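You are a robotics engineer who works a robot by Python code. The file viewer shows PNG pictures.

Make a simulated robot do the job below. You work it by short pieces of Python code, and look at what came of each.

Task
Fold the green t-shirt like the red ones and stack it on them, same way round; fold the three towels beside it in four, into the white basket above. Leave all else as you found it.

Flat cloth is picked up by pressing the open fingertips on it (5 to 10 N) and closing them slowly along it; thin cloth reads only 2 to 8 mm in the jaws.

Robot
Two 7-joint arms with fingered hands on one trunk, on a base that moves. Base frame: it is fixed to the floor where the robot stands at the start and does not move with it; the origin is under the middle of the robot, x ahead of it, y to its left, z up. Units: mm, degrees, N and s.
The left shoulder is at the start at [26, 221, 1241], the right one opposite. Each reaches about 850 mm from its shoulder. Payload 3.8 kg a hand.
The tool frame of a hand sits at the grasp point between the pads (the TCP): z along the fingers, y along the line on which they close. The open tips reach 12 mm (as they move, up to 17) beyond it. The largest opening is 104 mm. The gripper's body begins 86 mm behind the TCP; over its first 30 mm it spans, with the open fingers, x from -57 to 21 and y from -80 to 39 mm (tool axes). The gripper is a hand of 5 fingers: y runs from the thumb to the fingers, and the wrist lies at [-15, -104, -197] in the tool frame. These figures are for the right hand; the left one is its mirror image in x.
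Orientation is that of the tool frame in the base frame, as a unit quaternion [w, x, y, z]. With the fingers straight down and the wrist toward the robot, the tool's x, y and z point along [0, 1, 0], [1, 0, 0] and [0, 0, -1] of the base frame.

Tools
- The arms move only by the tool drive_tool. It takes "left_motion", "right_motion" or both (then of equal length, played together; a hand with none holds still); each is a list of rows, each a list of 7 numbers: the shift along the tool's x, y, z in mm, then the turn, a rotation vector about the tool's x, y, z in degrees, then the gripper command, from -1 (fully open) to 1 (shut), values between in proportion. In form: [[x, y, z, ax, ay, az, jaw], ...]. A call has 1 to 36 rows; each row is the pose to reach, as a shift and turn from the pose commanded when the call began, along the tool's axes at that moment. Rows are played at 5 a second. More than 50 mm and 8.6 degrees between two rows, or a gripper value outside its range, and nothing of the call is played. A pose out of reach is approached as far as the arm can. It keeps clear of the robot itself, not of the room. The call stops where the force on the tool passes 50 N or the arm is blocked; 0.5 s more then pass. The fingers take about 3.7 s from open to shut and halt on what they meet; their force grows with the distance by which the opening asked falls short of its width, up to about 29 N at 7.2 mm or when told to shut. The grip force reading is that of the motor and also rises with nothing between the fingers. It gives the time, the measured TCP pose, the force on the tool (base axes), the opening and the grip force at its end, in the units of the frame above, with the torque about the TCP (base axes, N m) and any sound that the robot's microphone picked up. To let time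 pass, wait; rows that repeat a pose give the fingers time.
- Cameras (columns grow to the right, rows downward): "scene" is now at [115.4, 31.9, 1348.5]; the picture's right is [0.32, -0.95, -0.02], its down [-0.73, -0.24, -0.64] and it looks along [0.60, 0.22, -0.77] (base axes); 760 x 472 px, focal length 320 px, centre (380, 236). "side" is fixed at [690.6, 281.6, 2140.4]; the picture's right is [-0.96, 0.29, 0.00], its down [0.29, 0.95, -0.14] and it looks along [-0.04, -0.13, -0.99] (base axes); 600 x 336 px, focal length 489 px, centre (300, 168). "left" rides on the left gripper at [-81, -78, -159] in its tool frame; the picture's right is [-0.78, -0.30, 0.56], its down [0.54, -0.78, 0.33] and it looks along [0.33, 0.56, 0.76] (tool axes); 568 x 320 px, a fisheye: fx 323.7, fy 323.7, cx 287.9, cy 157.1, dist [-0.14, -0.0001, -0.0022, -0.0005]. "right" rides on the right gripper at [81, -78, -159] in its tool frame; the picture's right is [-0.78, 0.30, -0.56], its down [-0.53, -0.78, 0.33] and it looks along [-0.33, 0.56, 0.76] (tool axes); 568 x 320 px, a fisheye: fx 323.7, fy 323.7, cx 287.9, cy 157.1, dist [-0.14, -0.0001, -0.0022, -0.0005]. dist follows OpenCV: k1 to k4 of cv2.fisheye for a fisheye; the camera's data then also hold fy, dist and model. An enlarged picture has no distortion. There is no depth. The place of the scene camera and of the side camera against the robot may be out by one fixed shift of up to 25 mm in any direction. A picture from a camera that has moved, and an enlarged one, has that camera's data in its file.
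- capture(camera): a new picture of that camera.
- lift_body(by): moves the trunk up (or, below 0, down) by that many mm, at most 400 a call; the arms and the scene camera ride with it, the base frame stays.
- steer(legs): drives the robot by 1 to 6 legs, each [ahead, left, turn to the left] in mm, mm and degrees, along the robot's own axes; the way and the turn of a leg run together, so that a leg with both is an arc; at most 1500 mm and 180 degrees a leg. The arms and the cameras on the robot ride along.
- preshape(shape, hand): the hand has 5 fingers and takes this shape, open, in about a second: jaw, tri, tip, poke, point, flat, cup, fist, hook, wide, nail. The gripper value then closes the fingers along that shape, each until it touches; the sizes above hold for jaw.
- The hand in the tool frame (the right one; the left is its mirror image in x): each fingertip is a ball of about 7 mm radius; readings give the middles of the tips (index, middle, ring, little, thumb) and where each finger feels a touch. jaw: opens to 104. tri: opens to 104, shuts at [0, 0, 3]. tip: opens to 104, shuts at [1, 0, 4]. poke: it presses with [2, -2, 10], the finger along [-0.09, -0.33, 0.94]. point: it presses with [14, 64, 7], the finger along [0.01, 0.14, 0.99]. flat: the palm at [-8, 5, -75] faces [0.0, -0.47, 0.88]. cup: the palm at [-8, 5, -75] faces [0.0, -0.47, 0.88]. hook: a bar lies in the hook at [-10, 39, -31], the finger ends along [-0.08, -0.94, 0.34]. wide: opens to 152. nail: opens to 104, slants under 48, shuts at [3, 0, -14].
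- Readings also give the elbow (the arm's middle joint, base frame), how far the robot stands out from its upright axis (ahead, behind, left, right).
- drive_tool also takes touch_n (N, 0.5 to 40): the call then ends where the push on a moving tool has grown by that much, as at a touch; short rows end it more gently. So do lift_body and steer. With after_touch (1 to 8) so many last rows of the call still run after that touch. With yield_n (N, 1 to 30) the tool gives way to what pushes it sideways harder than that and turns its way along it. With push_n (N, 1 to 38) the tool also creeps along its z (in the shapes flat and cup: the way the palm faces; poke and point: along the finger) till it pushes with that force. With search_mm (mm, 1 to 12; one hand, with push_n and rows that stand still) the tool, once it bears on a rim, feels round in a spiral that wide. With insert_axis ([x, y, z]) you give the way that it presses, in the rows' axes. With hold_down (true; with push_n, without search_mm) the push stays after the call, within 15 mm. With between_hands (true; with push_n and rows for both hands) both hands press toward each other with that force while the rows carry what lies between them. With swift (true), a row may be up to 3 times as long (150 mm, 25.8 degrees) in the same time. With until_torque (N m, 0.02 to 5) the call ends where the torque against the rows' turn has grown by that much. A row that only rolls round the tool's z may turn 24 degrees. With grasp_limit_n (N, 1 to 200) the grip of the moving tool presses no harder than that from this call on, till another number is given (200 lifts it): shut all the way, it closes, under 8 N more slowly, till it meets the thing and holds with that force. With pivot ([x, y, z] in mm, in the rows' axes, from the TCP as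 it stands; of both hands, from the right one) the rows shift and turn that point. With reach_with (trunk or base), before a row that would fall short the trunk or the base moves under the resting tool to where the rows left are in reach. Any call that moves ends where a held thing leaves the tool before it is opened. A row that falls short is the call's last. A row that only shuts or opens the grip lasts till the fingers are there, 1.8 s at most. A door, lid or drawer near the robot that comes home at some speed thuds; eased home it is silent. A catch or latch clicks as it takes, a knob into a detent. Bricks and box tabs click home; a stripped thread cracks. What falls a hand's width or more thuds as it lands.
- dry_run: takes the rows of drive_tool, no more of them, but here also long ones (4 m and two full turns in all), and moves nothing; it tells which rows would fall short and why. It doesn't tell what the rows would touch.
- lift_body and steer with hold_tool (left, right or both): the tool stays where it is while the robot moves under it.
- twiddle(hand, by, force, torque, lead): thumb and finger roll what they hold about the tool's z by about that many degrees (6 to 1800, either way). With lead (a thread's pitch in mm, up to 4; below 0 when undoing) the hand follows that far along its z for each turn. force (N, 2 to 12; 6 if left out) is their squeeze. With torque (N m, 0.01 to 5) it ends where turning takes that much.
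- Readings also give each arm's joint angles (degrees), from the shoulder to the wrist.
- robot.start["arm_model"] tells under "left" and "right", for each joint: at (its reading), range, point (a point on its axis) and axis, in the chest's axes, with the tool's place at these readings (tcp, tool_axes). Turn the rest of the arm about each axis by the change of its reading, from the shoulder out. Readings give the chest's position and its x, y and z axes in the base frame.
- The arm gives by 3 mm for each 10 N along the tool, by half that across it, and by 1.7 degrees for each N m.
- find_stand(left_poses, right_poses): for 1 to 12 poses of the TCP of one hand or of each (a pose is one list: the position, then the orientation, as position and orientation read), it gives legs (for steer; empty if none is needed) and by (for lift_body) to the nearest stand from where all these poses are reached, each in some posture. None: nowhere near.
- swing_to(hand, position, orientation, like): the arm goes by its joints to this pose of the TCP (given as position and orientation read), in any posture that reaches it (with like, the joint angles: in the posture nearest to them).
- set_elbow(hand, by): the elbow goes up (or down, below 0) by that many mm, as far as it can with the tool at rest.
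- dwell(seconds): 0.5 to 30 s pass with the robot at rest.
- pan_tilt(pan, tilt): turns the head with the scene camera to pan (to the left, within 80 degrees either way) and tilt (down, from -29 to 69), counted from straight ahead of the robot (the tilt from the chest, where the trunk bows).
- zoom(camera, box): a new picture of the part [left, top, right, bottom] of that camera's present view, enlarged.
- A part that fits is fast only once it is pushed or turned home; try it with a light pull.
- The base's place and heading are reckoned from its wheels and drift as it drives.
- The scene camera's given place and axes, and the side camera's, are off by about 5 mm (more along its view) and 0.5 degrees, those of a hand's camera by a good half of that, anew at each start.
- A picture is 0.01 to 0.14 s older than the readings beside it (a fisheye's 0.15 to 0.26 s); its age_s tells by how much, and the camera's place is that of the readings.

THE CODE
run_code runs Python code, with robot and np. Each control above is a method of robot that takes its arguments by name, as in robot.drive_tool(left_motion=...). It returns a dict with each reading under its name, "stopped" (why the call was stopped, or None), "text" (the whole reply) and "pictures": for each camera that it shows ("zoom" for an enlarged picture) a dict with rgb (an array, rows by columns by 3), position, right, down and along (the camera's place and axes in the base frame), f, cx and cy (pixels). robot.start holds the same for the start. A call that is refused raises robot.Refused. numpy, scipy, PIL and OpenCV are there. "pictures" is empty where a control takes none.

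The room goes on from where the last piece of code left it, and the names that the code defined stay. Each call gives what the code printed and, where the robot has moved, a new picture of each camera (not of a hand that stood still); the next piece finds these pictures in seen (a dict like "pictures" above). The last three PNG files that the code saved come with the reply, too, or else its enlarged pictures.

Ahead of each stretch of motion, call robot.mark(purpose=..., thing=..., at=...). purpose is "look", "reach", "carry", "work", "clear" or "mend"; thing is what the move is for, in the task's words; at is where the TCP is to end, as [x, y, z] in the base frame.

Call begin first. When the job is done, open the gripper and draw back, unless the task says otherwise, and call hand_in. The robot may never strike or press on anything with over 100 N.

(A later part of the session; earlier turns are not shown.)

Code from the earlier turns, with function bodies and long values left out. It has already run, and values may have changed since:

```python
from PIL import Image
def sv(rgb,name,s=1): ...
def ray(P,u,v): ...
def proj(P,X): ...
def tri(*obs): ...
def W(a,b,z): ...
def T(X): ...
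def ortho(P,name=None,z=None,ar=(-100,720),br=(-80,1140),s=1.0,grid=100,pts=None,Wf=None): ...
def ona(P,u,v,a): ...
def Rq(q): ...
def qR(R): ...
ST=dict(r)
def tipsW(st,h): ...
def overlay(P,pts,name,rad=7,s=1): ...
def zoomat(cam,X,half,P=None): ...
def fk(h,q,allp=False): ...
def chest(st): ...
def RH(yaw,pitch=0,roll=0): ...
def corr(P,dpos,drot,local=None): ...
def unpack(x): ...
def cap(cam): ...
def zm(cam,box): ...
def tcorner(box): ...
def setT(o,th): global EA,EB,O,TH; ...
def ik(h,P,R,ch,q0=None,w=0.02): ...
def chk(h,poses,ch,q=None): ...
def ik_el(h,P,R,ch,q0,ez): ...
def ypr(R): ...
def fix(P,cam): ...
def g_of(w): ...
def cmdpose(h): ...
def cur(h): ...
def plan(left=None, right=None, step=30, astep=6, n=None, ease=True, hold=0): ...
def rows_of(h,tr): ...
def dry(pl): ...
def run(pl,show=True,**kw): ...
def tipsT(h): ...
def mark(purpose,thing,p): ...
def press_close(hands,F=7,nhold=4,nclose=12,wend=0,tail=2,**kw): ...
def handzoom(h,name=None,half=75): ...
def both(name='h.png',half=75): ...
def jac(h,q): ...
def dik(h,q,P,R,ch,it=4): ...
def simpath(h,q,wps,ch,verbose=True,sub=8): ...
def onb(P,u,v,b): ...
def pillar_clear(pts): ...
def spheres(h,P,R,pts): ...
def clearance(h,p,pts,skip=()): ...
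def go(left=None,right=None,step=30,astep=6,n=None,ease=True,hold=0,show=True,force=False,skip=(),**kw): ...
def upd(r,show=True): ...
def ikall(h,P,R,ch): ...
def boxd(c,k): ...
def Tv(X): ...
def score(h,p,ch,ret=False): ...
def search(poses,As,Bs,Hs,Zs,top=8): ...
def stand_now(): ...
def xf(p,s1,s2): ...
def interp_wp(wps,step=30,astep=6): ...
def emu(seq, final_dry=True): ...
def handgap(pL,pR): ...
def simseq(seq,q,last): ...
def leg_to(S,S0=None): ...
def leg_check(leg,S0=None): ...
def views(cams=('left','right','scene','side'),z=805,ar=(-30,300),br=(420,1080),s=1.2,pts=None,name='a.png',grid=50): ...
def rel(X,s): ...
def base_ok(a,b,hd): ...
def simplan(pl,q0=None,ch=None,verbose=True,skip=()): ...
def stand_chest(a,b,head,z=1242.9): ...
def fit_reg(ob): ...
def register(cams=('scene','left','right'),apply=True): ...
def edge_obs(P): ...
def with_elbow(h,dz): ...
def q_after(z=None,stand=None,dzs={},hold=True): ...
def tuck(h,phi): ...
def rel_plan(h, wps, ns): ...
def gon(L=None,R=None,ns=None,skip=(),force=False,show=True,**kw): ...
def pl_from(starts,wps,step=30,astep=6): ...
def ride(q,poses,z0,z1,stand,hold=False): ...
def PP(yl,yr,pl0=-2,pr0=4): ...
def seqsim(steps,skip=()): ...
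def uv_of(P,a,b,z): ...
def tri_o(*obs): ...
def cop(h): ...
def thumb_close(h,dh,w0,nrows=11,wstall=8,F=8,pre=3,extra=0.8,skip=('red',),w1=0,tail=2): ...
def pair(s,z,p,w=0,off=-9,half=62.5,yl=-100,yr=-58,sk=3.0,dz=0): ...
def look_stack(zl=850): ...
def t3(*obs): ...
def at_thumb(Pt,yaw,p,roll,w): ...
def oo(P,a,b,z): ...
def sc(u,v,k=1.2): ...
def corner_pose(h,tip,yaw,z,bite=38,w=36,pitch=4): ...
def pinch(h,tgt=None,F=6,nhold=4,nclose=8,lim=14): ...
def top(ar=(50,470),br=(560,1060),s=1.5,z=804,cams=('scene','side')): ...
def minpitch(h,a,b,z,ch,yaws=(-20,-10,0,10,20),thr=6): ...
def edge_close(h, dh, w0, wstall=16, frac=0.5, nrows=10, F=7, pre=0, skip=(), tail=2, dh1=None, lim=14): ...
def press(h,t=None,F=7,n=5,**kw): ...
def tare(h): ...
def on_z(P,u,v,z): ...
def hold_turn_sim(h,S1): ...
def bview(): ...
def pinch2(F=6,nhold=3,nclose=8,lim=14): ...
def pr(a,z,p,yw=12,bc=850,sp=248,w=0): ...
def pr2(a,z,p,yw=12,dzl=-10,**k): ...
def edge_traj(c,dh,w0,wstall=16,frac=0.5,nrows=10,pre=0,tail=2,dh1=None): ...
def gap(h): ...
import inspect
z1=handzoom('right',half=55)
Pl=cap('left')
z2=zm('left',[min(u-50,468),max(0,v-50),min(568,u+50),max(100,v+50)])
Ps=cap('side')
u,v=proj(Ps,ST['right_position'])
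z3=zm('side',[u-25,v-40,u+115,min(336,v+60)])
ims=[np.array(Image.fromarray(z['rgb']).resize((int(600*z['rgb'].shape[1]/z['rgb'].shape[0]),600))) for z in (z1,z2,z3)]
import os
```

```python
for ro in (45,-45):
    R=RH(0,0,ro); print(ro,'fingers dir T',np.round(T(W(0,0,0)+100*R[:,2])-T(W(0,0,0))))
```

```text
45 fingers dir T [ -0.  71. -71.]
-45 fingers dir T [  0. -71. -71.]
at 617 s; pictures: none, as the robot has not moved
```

```python
def tilt(L,ang,d=244,roll=40,pitch=15,yaw=10,da=0):
    return (L[0]+da,L[1]-d*np.cos(np.radians(ang)),L[2]-d*np.sin(np.radians(ang)),yaw,pitch,roll,0)
for bl,ro in ((930,40),(930,30),(900,40),(960,45)):
    L1=(286,(986+bl)/2,1130,-10,18,0,0); L2=(285,bl,1235,-10,25,0,0)
    print('=====',bl,ro, np.round(tilt(L2,66,roll=ro)))
    seqsim([('move',[L1,L2],[tilt(L1,30,roll=ro/2,pitch=12),tilt(L2,66,roll=ro)])])
```

```text
===== 930 40 [ 285.  831. 1012.   10.   15.   40.    0.]
-- move 
sim l err 0 limit margin 26(j4) end q [ 54  33 -24 117  36 -86  27] elb [ -45 1135 1128] {}
sim r err 0 limit margin 30(j6) end q [ 22  11 -29 107  17 -56  52] elb [-79 499 998] {'pillar': (55, 'upper')}
sim arms gap 69 ('hand4', 'hand4', 0)
===== 930 30 [ 285.  831. 1012.   10.   15.   30.    0.]
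-- move 
sim l err 0 limit margin 26(j4) end q [ 54  33 -24 117  36 -86  27] elb [ -45 1135 1128] {}
sim r err 0 limit margin 30(j6) end q [ 26  11 -34 107  11 -64  51] elb [ -61  502 1007] {'pillar': (59, 'upper')}
sim arms gap 69 ('hand4', 'hand4', 0)
===== 900 40 [ 285.  801. 1012.   10.   15.   40.    0.]
-- move 
sim l err 0 limit margin 26(j4) end q [ 56  29 -28 117  33 -88  29] elb [ -31 1118 1128] {}
sim r err 0 limit margin 30(j6) end q [ 20  14 -26 110  21 -56  49] elb [-87 479 997] {'pillar': (44, 'upper')}
sim arms gap 69 ('hand4', 'hand4', 0)
===== 960 45 [ 285.  861. 1012.   10.   15.   45.    0.]
-- move 
sim l err 0 limit margin 26(j4) end q [ 52  37 -21 117  40 -84  24] elb [ -59 1152 1129] {}
sim r err 0 limit margin 29(j2) end q [ 22   7 -30 104  16 -52  53] elb [-81 519 995] {'pillar': (63, 'upper')}
sim arms gap 69 ('hand4', 'hand4', 0)
at 617 s; pictures: none, as the robot has not moved
```

```python
bl,ro=945,42
L1=(286,(986+bl)/2,1130,-10,18,0,0); L2=(285,bl,1235,-10,25,0,0)
R2=tilt(L2,66,roll=ro)
mark('mend','teal towel',R2[:3])
r=go([L1,L2],[tilt(L1,30,roll=ro/2,pitch=12),R2],step=26)
print(gap('right'),gap('left'))
sv(zm('scene',[60,60,480,400])['rgb'],'s.png')
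z1=handzoom('right',half=90); sv(z1['rgb'],'h.png')
```

```text
sim l err 0 limit margin 25(j4) end q [ 53  36 -22 118  39 -85  26] elb [ -50 1145 1128] {}
sim r err 0 limit margin 31(j6) end q [ 22   9 -30 106  15 -55  53] elb [-78 508 995] {'pillar': (59, 'upper')}
dry: 11 rows; every row is in reach
t 620.0 stopped: None
  l T [ 286.   945.3 1235.5] ypr [-9.9 24.9 -0. ] F [-0.3 -0.1 -0.7] w 5.9 g 13.6 q [ 54  36 -23 118  39 -85  26] elb [ -49 1147 1130]
  r T [ 285.   845.5 1012. ] ypr [10.2 15.2 42. ] F [-0.  -0.4  0.2] w 6.2 g 13.9 q [ 24  12 -33 106  16 -54  56] elb [ -69  495 1001]
[3.2 7.9] [3.5 6.1]
at 621 s; pictures: scene, right, left, side, s.png, h.png
```

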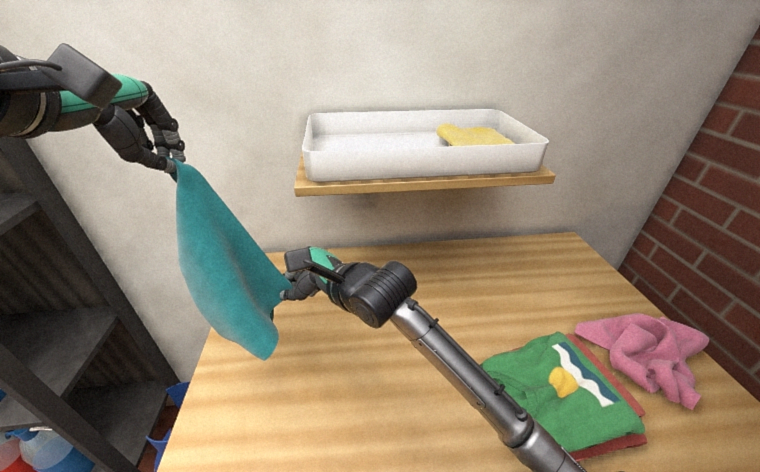

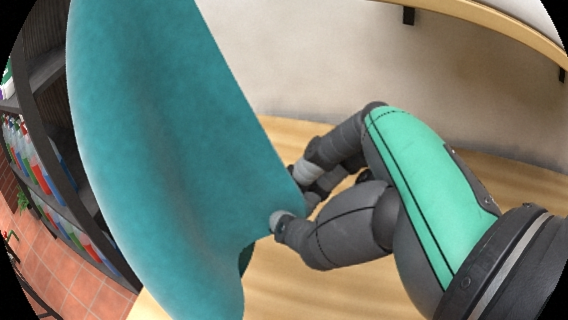

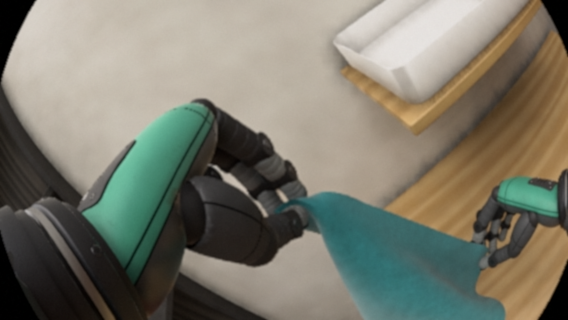

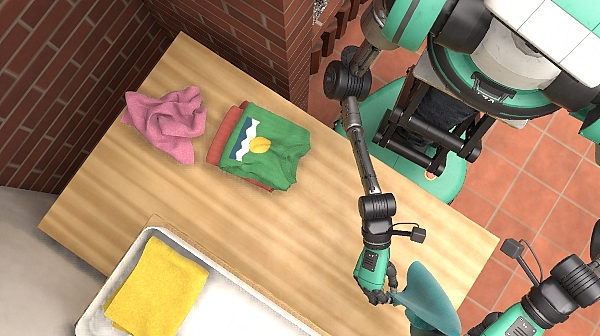

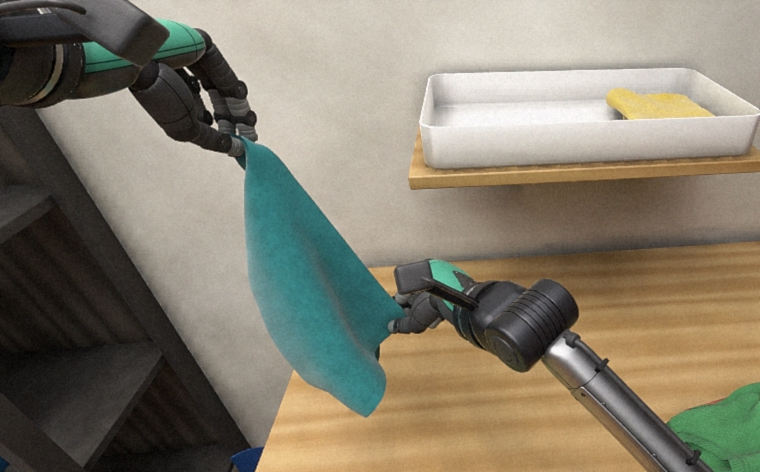

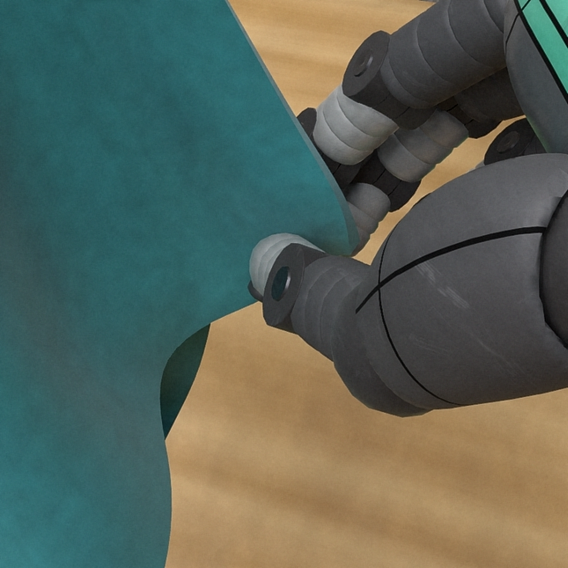

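```python
Pl=cap('left'); u,v=proj(Pl,ST['right_position'])
z2=zm('left',[u-60,v-50,min(568,u+50),min(320,v+60)])
Ps=cap('side'); u,v=proj(Ps,ST['right_position']); z3=zm('side',[u-35,v-50,u+85,min(336,v+50)])
sv(z2['rgb'],'h.png',1.5); sv(z3['rgb'],'s.png',1.5)
```

```text
at 622 s; pictures: h.png, s.png
```

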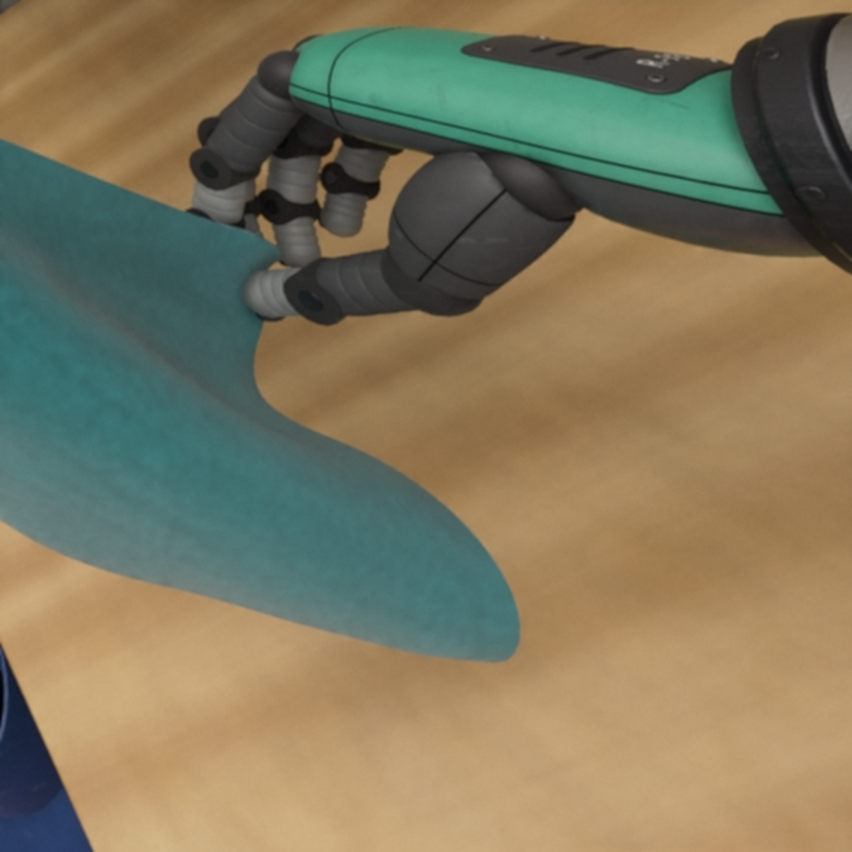

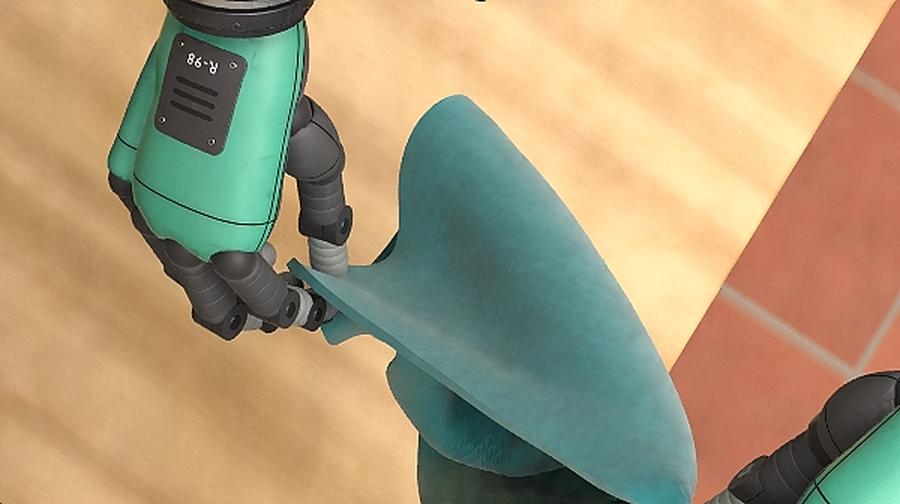

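```python
mark('mend','teal towel',R2[:3])
c=cur('right'); tr=[]
for w in (20,32,40,40): p=c.copy(); p[6]=w; tr.append(p)
r=run({'right':np.array(tr)})
def look3():
    Pl=cap('left'); u,v=proj(Pl,ST['right_position'])
    z2=zm('left',[max(0,u-70),max(0,v-50),min(568,u+50),min(320,v+70)])
    Ps=cap('side'); u,v=proj(Ps,ST['right_position']); z3=zm('side',[u-35,v-50,u+85,min(336,v+50)])
    z1=handzoom('right',half=110)
    sv(np.hstack([np.array(Image.fromarray(z['rgb']).resize((700,700))) for z in (z1,z2)]),'h.png'); sv(z3['rgb'],'s.png',1.5)
    return z1,z2,z3
Z=look3()
```

```text
t 624.4 stopped: None
  l T [ 286.   945.6 1235.4] ypr [-9.9 24.9 -0. ] F [-0.2  0.2 -0.3] w 5.9 g 14.0 q [ 54  36 -23 118  39 -85  26] elb [ -49 1147 1130]
  r T [ 284.9  845.4 1012. ] ypr [10.2 15.2 42. ] F [ 0.2 -0.6  0. ] w 38.3 g 0.1 q [ 24  12 -33 106  16 -54  56] elb [ -70  494 1001]
Traceback (most recent call last):
  File "code300", line 13, in <module>
    Z=look3()
  File "code300", line 10, in look3
    z1=handzoom('right',half=110)
  File "code21", line 16, in handzoom
    z=zm(h,[u-half,v-half,u+half,v+half])
  File "code14", line 5, in zm
    def zm(cam,box): return fix(robot.zoom(camera=cam,box=[float(x) for x in box])['pictures']['zoom'],cam)
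                                ~~~~~~~~~~^^^^^^^^^^^^^^^^^^^^^^^^^^^^^^^^^^^^^^^^
Refused: 327.371726159437 is not a number from 0 to 320
at 626 s; pictures: scene, right, side, 1418_zoom.png, 1420_zoom.png
```

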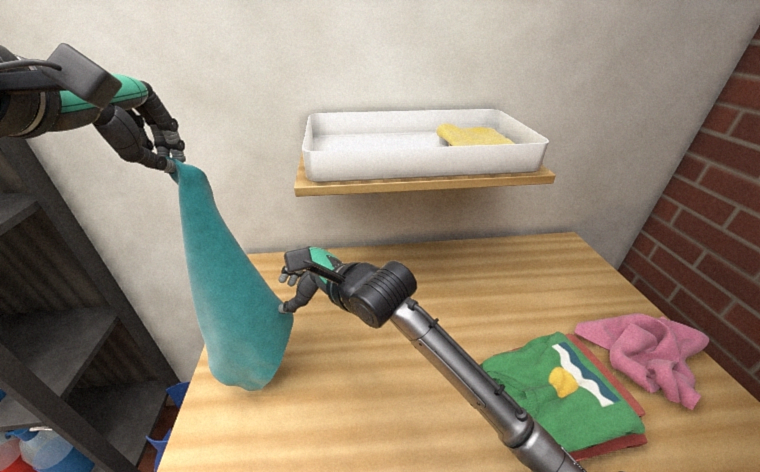

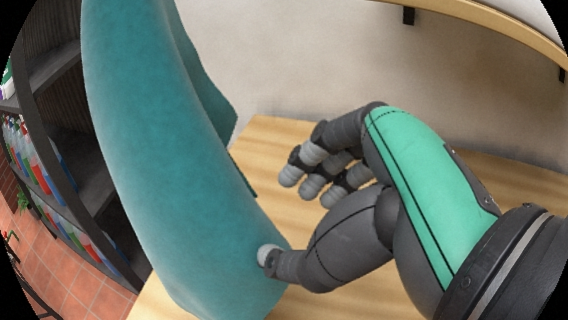

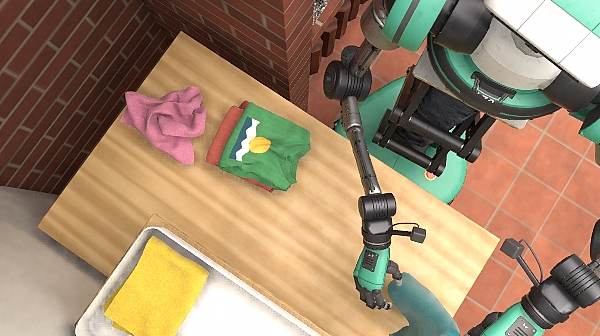

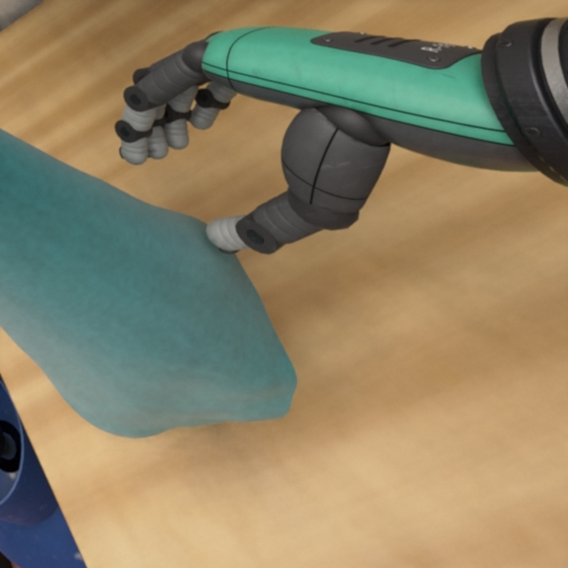

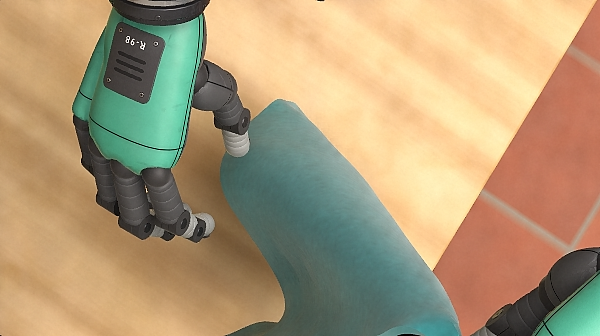

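```python
def zs(cam,box):
    H_,W_={'scene':(472,760),'side':(336,600),'left':(320,568),'right':(320,568)}[cam]
    return zm(cam,[max(0,box[0]),max(0,box[1]),min(W_,box[2]),min(H_,box[3])])
PR=cap('right'); PS=zs('scene',[140,140,360,410]); PL=cap('left'); PD=zs('side',[360,240,490,336])
sv(PR['rgb'],'h.png',2.5); sv(np.hstack([np.array(Image.fromarray(PS['rgb']).resize((int(700*PS['rgb'].shape[1]/PS['rgb'].shape[0]),700))),np.array(Image.fromarray(PD['rgb']).resize((int(700*PD['rgb'].shape[1]/PD['rgb'].shape[0]),700)))]),'s.png'); sv(PL['rgb'],'a.png',2)
print(PS['rgb'].shape,PD['rgb'].shape)
```

```text
(472, 760, 3) (336, 600, 3)
at 629 s; pictures: h.png, a.png
```

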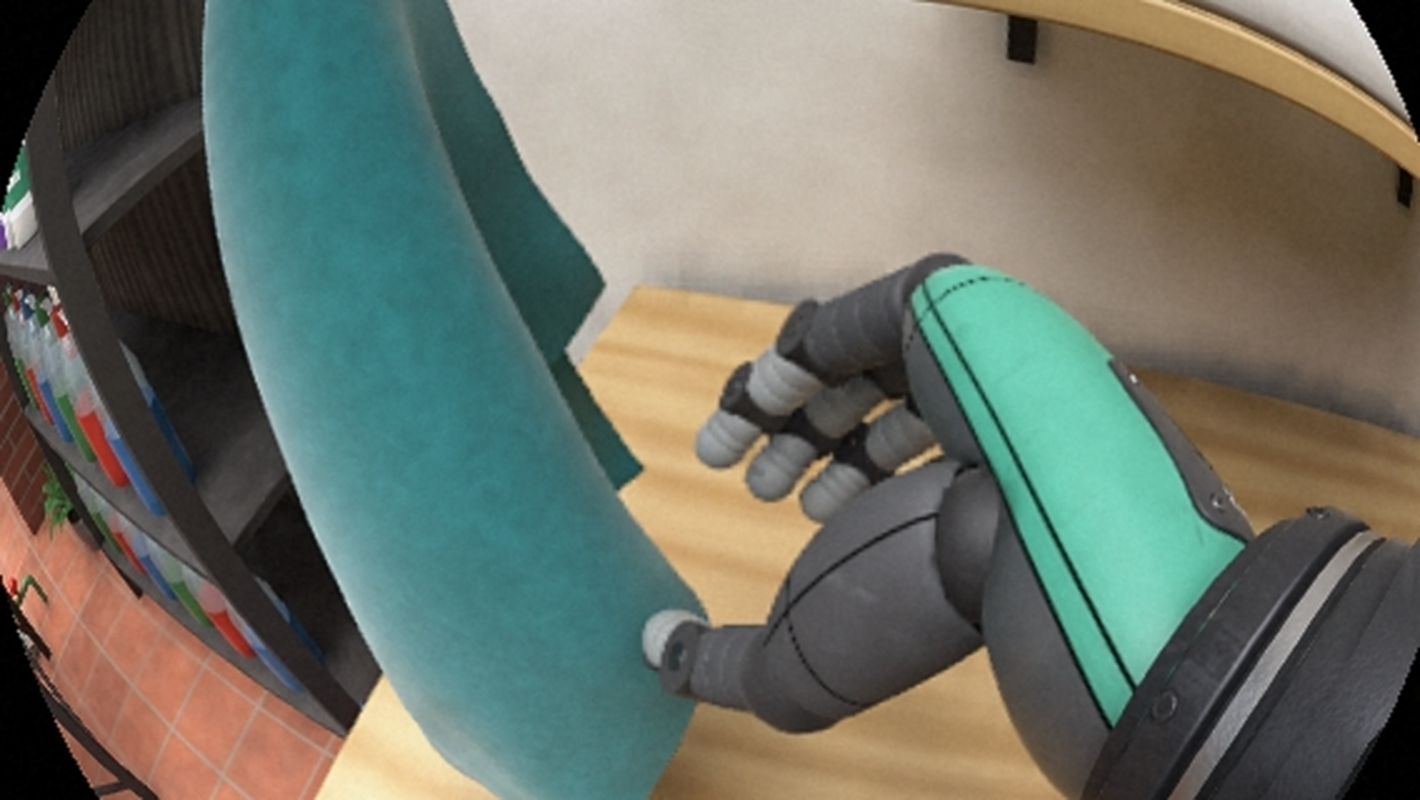

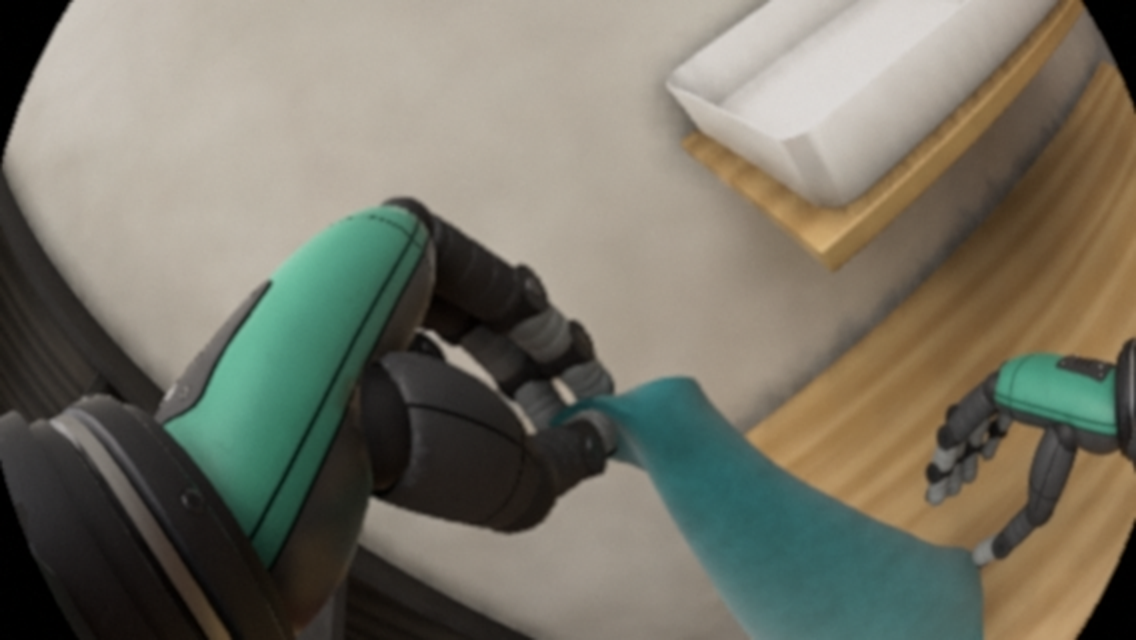

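```python
sv(PS['rgb'],'s.png',1.5); sv(PD['rgb'],'a.png',2)
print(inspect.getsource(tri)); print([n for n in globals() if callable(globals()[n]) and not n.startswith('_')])
def rayT(P,u,v):
    return ray(P,u,v)
```

```text
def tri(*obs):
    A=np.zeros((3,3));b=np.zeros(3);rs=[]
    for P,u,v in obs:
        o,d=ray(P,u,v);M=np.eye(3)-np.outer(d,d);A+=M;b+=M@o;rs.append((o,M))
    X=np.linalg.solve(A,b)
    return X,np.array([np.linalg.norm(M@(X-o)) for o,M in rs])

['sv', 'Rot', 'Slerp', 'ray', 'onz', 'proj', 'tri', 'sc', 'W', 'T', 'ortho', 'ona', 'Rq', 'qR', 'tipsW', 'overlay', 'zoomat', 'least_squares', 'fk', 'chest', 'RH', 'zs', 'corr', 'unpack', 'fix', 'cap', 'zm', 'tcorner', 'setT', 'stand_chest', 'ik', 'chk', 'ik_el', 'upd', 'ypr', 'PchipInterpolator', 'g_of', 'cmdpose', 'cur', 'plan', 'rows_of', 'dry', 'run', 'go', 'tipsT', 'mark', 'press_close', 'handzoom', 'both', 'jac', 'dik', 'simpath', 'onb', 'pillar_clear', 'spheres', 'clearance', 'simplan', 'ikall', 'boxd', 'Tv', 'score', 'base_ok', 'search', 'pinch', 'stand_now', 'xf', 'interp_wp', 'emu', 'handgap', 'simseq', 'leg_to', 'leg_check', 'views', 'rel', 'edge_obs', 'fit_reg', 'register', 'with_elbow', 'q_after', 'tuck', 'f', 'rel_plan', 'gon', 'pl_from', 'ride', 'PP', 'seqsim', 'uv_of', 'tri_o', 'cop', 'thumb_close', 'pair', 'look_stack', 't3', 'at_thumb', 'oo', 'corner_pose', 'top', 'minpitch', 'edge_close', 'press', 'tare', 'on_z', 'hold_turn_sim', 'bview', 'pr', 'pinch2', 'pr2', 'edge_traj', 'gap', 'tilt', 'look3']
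at 629 s; pictures: s.png, a.png
```

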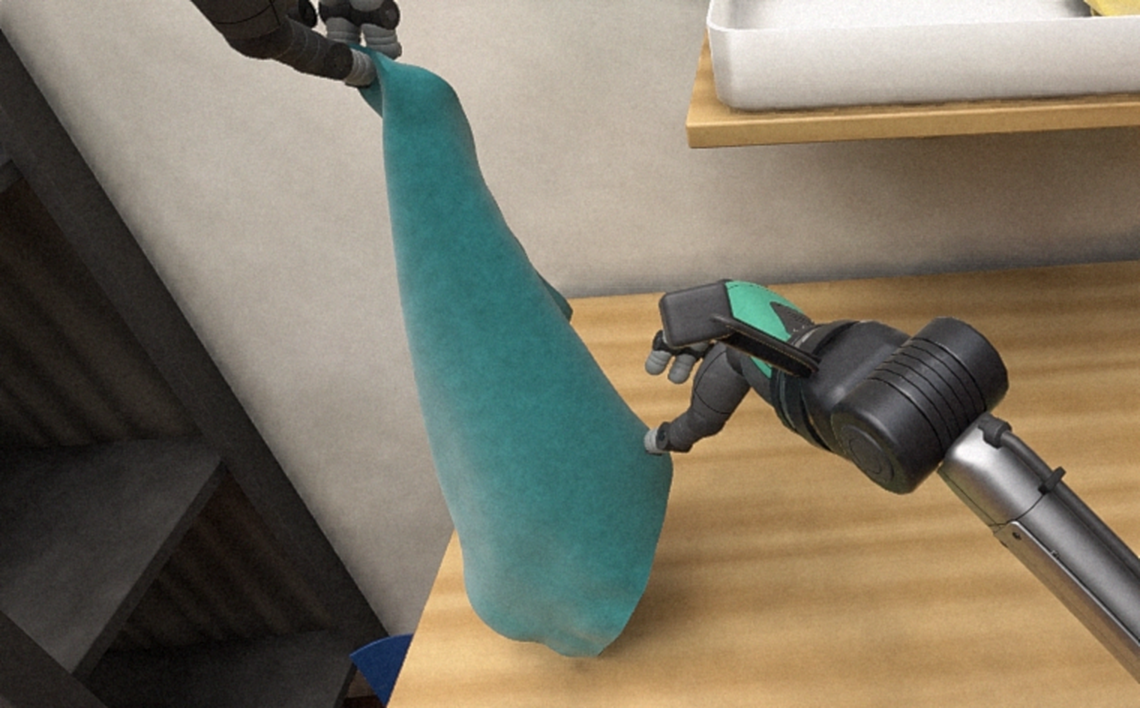

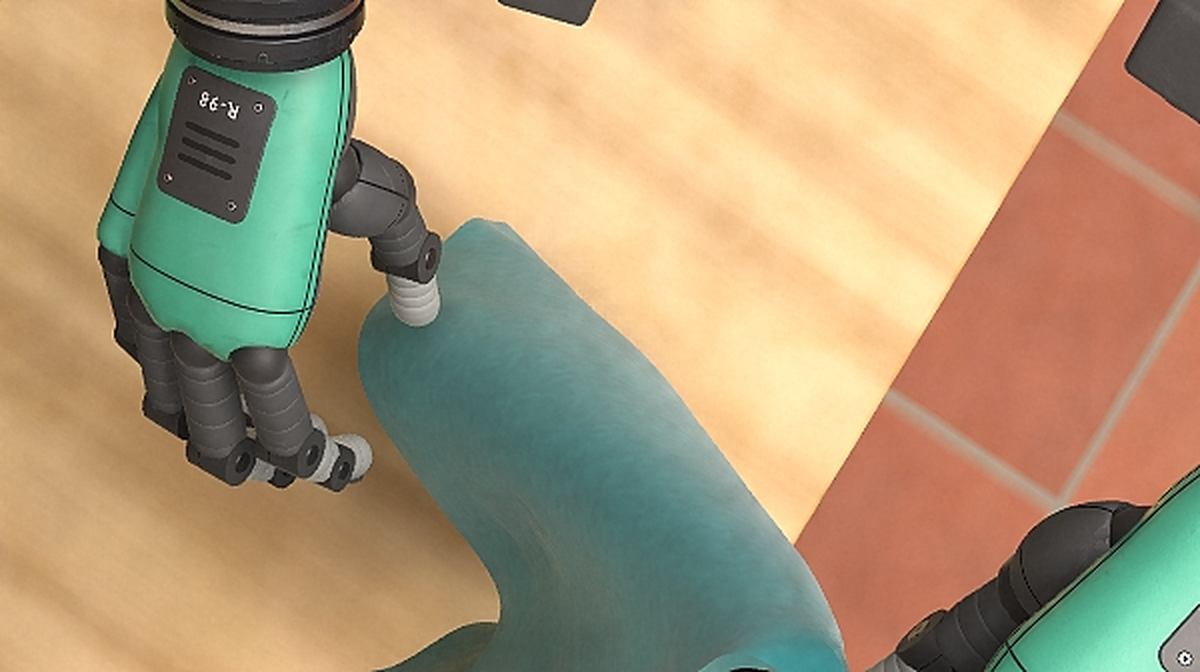

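```python
print(t3((PR,605/2.5,285/2.5),(PS,572/1.5,312/1.5)))
G=np.array(ST['left_position'])
def on_sphere(P,u,v,G,L):
    o,d=ray(P,u,v); b=d@(o-G); c=(o-G)@(o-G)-L*L; D=b*b-c
    return [np.round(T(o+d*(-b+s*np.sqrt(max(D,0))))) for s in (-1,1)],round(np.sqrt(max(0,(o-G)@(o-G)-b*b)))
print(on_sphere(PR,605/2.5,285/2.5,G,262)); print(on_sphere(PR,642/2.5,468/2.5,G,332))
X,_=tri((PR,605/2.5,285/2.5),(PS,572/1.5,312/1.5)); print(np.linalg.norm(X-G))
ZR=zs('right',[150,20,290,220]); sv(ZR['rgb'],'h.png',2)
```

```text
(array([ 381.7,  919.1, 1008.5]), array([1.2, 1.2]))
([array([ 105.,  757., 1217.]), array([397., 927., 999.])], 168)
([array([  50.,  725., 1314.]), array([379., 916., 918.])], 187)
247.6426302396274
at 630 s; pictures: h.png
```

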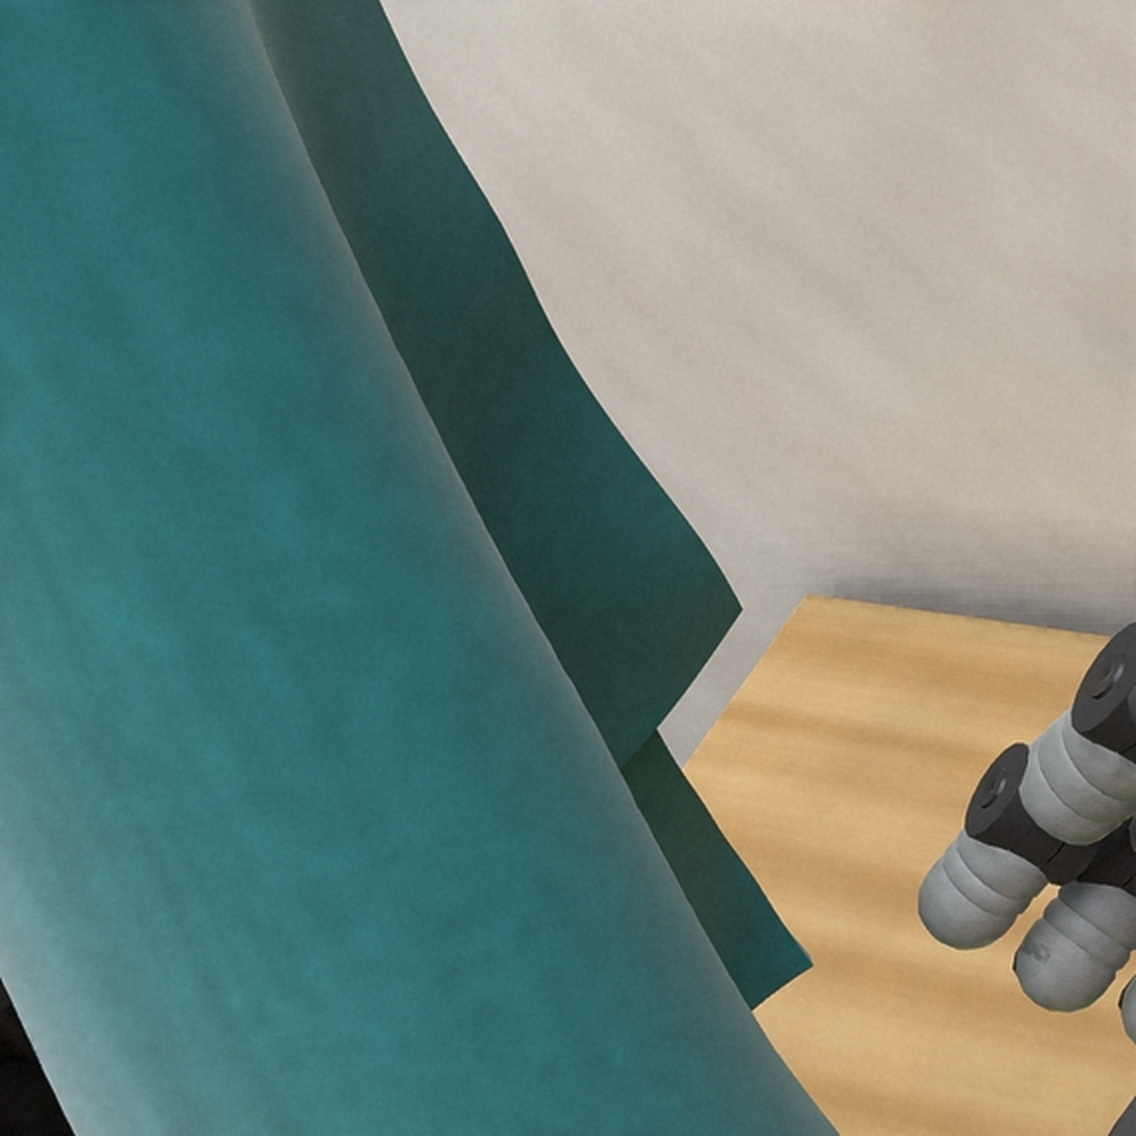

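```python
mark('reach','teal towel',(262,795,1058))
r=go([(238,962,1250,-68,25,0,0)],[(262,795,1058,16,15,42,44)],step=14,astep=5,hold=2)
PR=cap('right'); PS=zs('scene',[140,140,400,430]); PD=zs('side',[350,220,500,336])
sv(PR['rgb'],'h.png',2.5); sv(PS['rgb'],'s.png',1.5); sv(PD['rgb'],'a.png',2)
```

```text
sim l err 0 limit margin 21(j6) end q [ 58  35 -10  92  96 -93 -33] elb [ -43 1150 1147] {}
sim r err 0 limit margin 27(j4) end q [ 24  22 -27 116  32 -60  51] elb [ -66  442 1015] {'pillar': (48, 'upper')}
dry: 16 rows; every row is in reach
t 633.8 stopped: None
  l T [ 237.8  962.  1249.8] ypr [-68.2  25.4  -0.2] F [-0.4  0.  -0.2] w 5.9 g 13.8 q [ 57  35 -10  92  96 -93 -33] elb [ -43 1149 1146]
  r T [ 262.4  795.6 1058.2] ypr [15.5 14.9 42. ] F [ 0.3 -0.3  0.1] w 42.7 g 0.1 q [ 24  21 -27 116  32 -60  51] elb [ -66  445 1014]
at 635 s; pictures: scene, right, left, side, h.png, s.png, a.png
```

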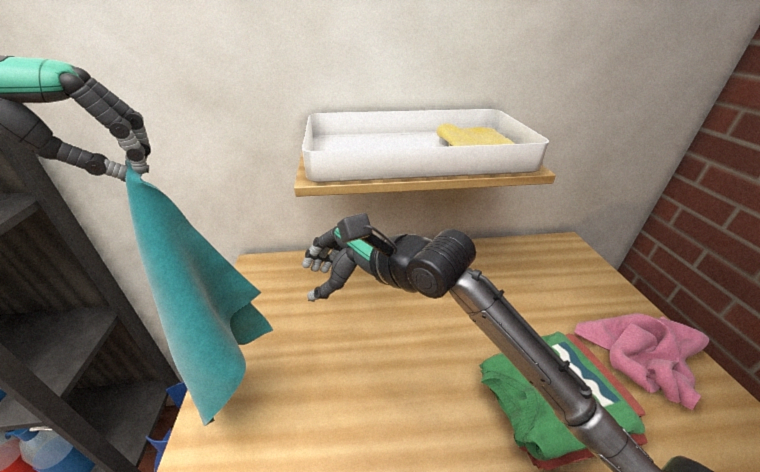

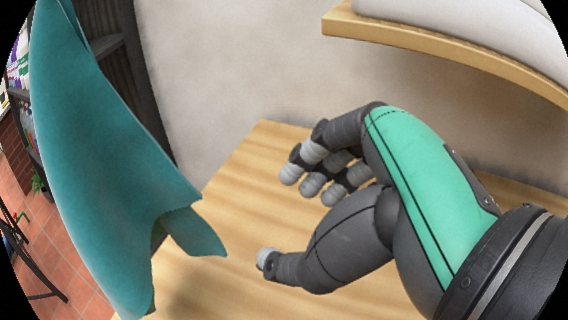

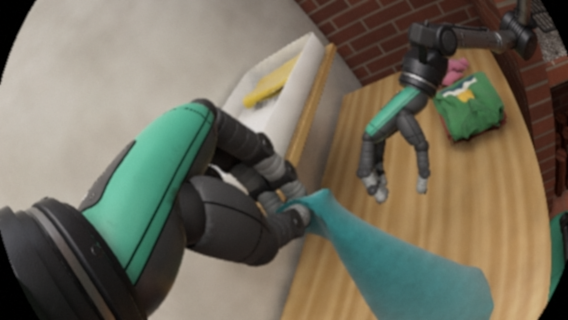

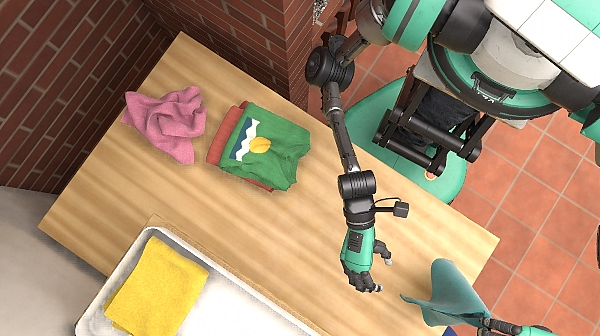

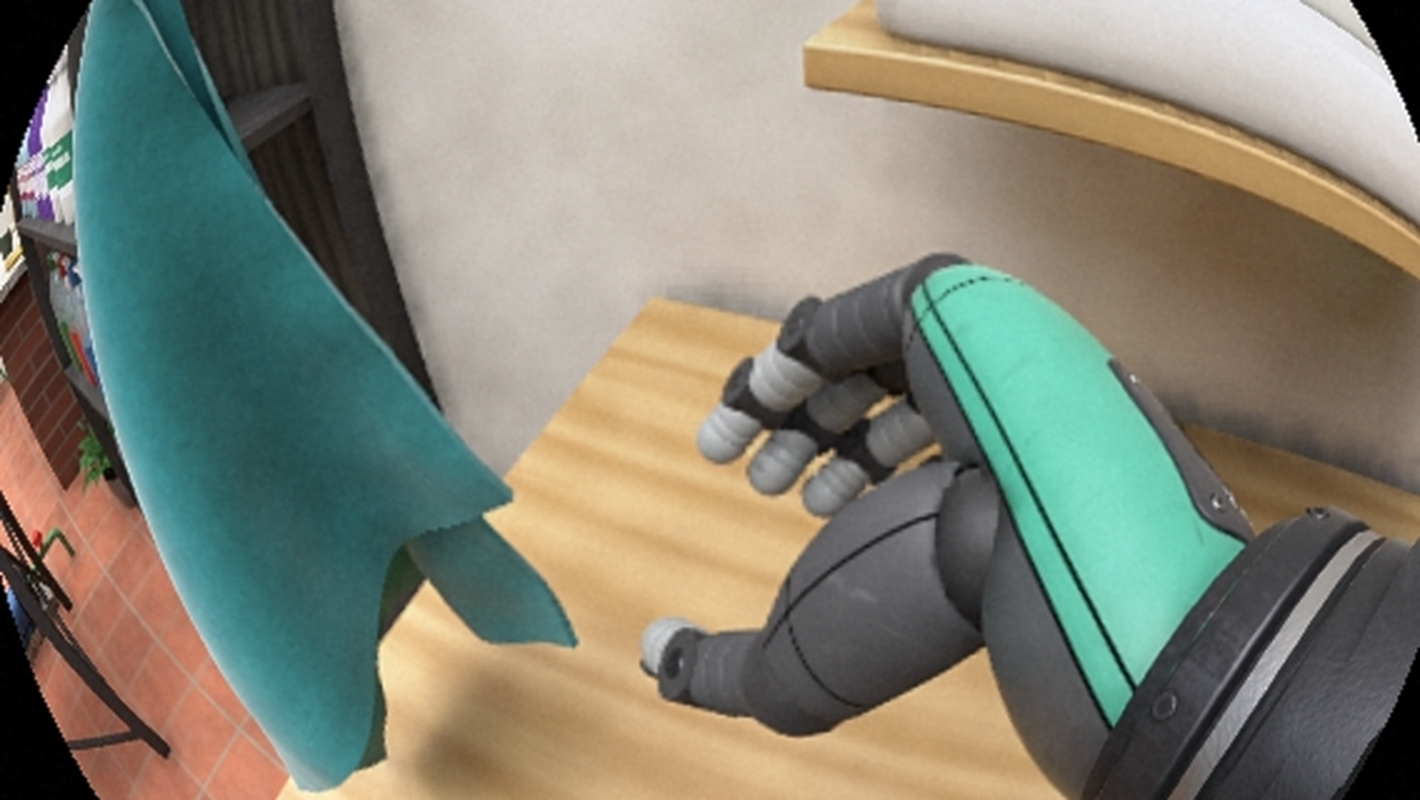

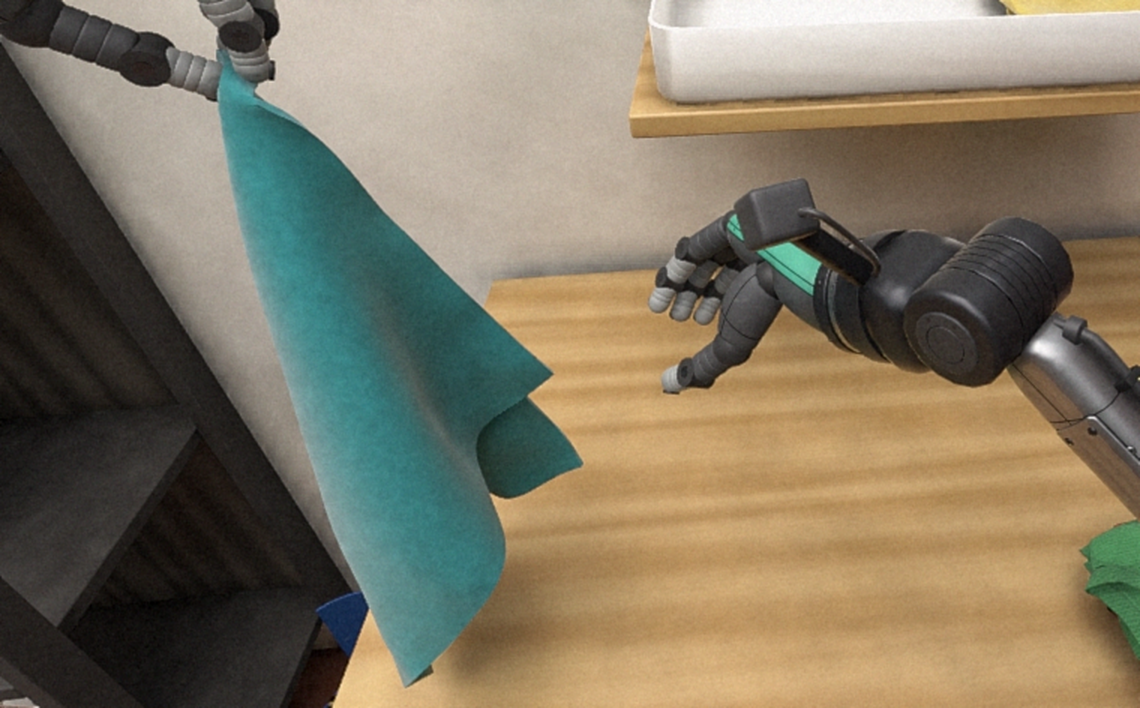

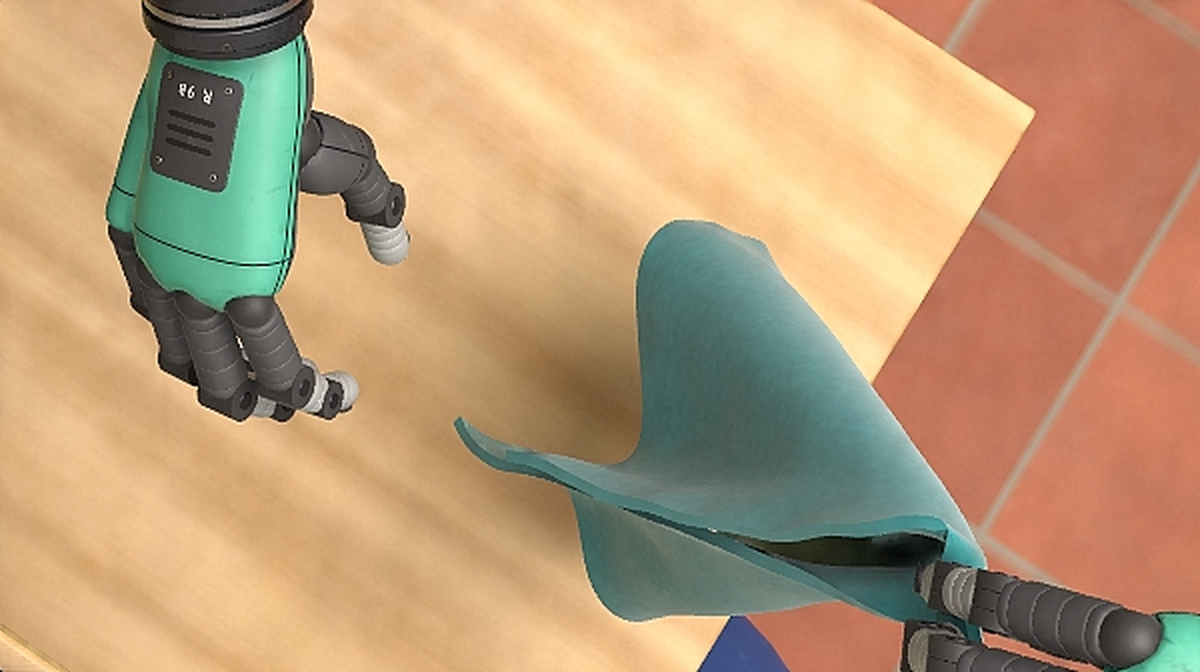

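```python
UR,e=t3((PR,512/2.5,495/2.5),(PS,553/1.5,373/1.5)); print('UR',UR,e)
LL,e=t3((PR,577/2.5,645/2.5),(PS,583/1.5,464/1.5),(PD,458/2,420/2)); print('LL',LL,e)
print('UR in side',proj(PD,W(*UR))*2)
print('UR3',t3((PR,512/2.5,495/2.5),(PS,553/1.5,373/1.5),(PD,505/2,455/2)))
print('valley',t3((PR,392/2.5,555/2.5),(PS,480/1.5,435/1.5)))
print('index tip in side',proj(PD,tipsW(ST,'right')[0])*2,'thumb',proj(PD,tipsW(ST,'right')[4])*2)
print('index tip in scene',proj(PS,tipsW(ST,'right')[0])*1.5,'thumb',proj(PS,tipsW(ST,'right')[4])*1.5)
print('index tip in right',proj(PR,tipsW(ST,'right')[0])*2.5,'thumb',proj(PR,tipsW(ST,'right')[4])*2.5)
print(tipsT('right').round())
ZR=zs('right',[130,150,260,280]); sv(ZR['rgb'],'h.png',1.5)
ZD=zs('side',[395,280,455,336]); sv(ZD['rgb'],'a.png',2)
ZS=zs('scene',[215,265,295,355]); sv(ZS['rgb'],'s.png',1.5)
```

```text
UR [ 277.9  878.  1019.7] [1.5 1.5]
LL [272.6 875.1 932.1] [3.6 2.3 5.5]
UR in side [488.7 460.2]
UR3 (array([ 274.5,  877.9, 1023.2]), array([2.7, 2.3, 3.7]))
valley (array([ 246.8,  921.1, 1000.2]), array([0.7, 0.7]))
index tip in side [332.7 389.7] thumb [380.8 244.9]
index tip in scene [655.8 300.3] thumb [671.2 376.3]
index tip in right [716.3 436.7] thumb [668.3 645.7]
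[[ 289.  806. 1064.]
 [ 294.  792. 1054.]
 [ 296.  778. 1044.]
 [ 300.  760. 1044.]
 [ 234.  795. 1050.]]
at 636 s; pictures: h.png, a.png, s.png
```

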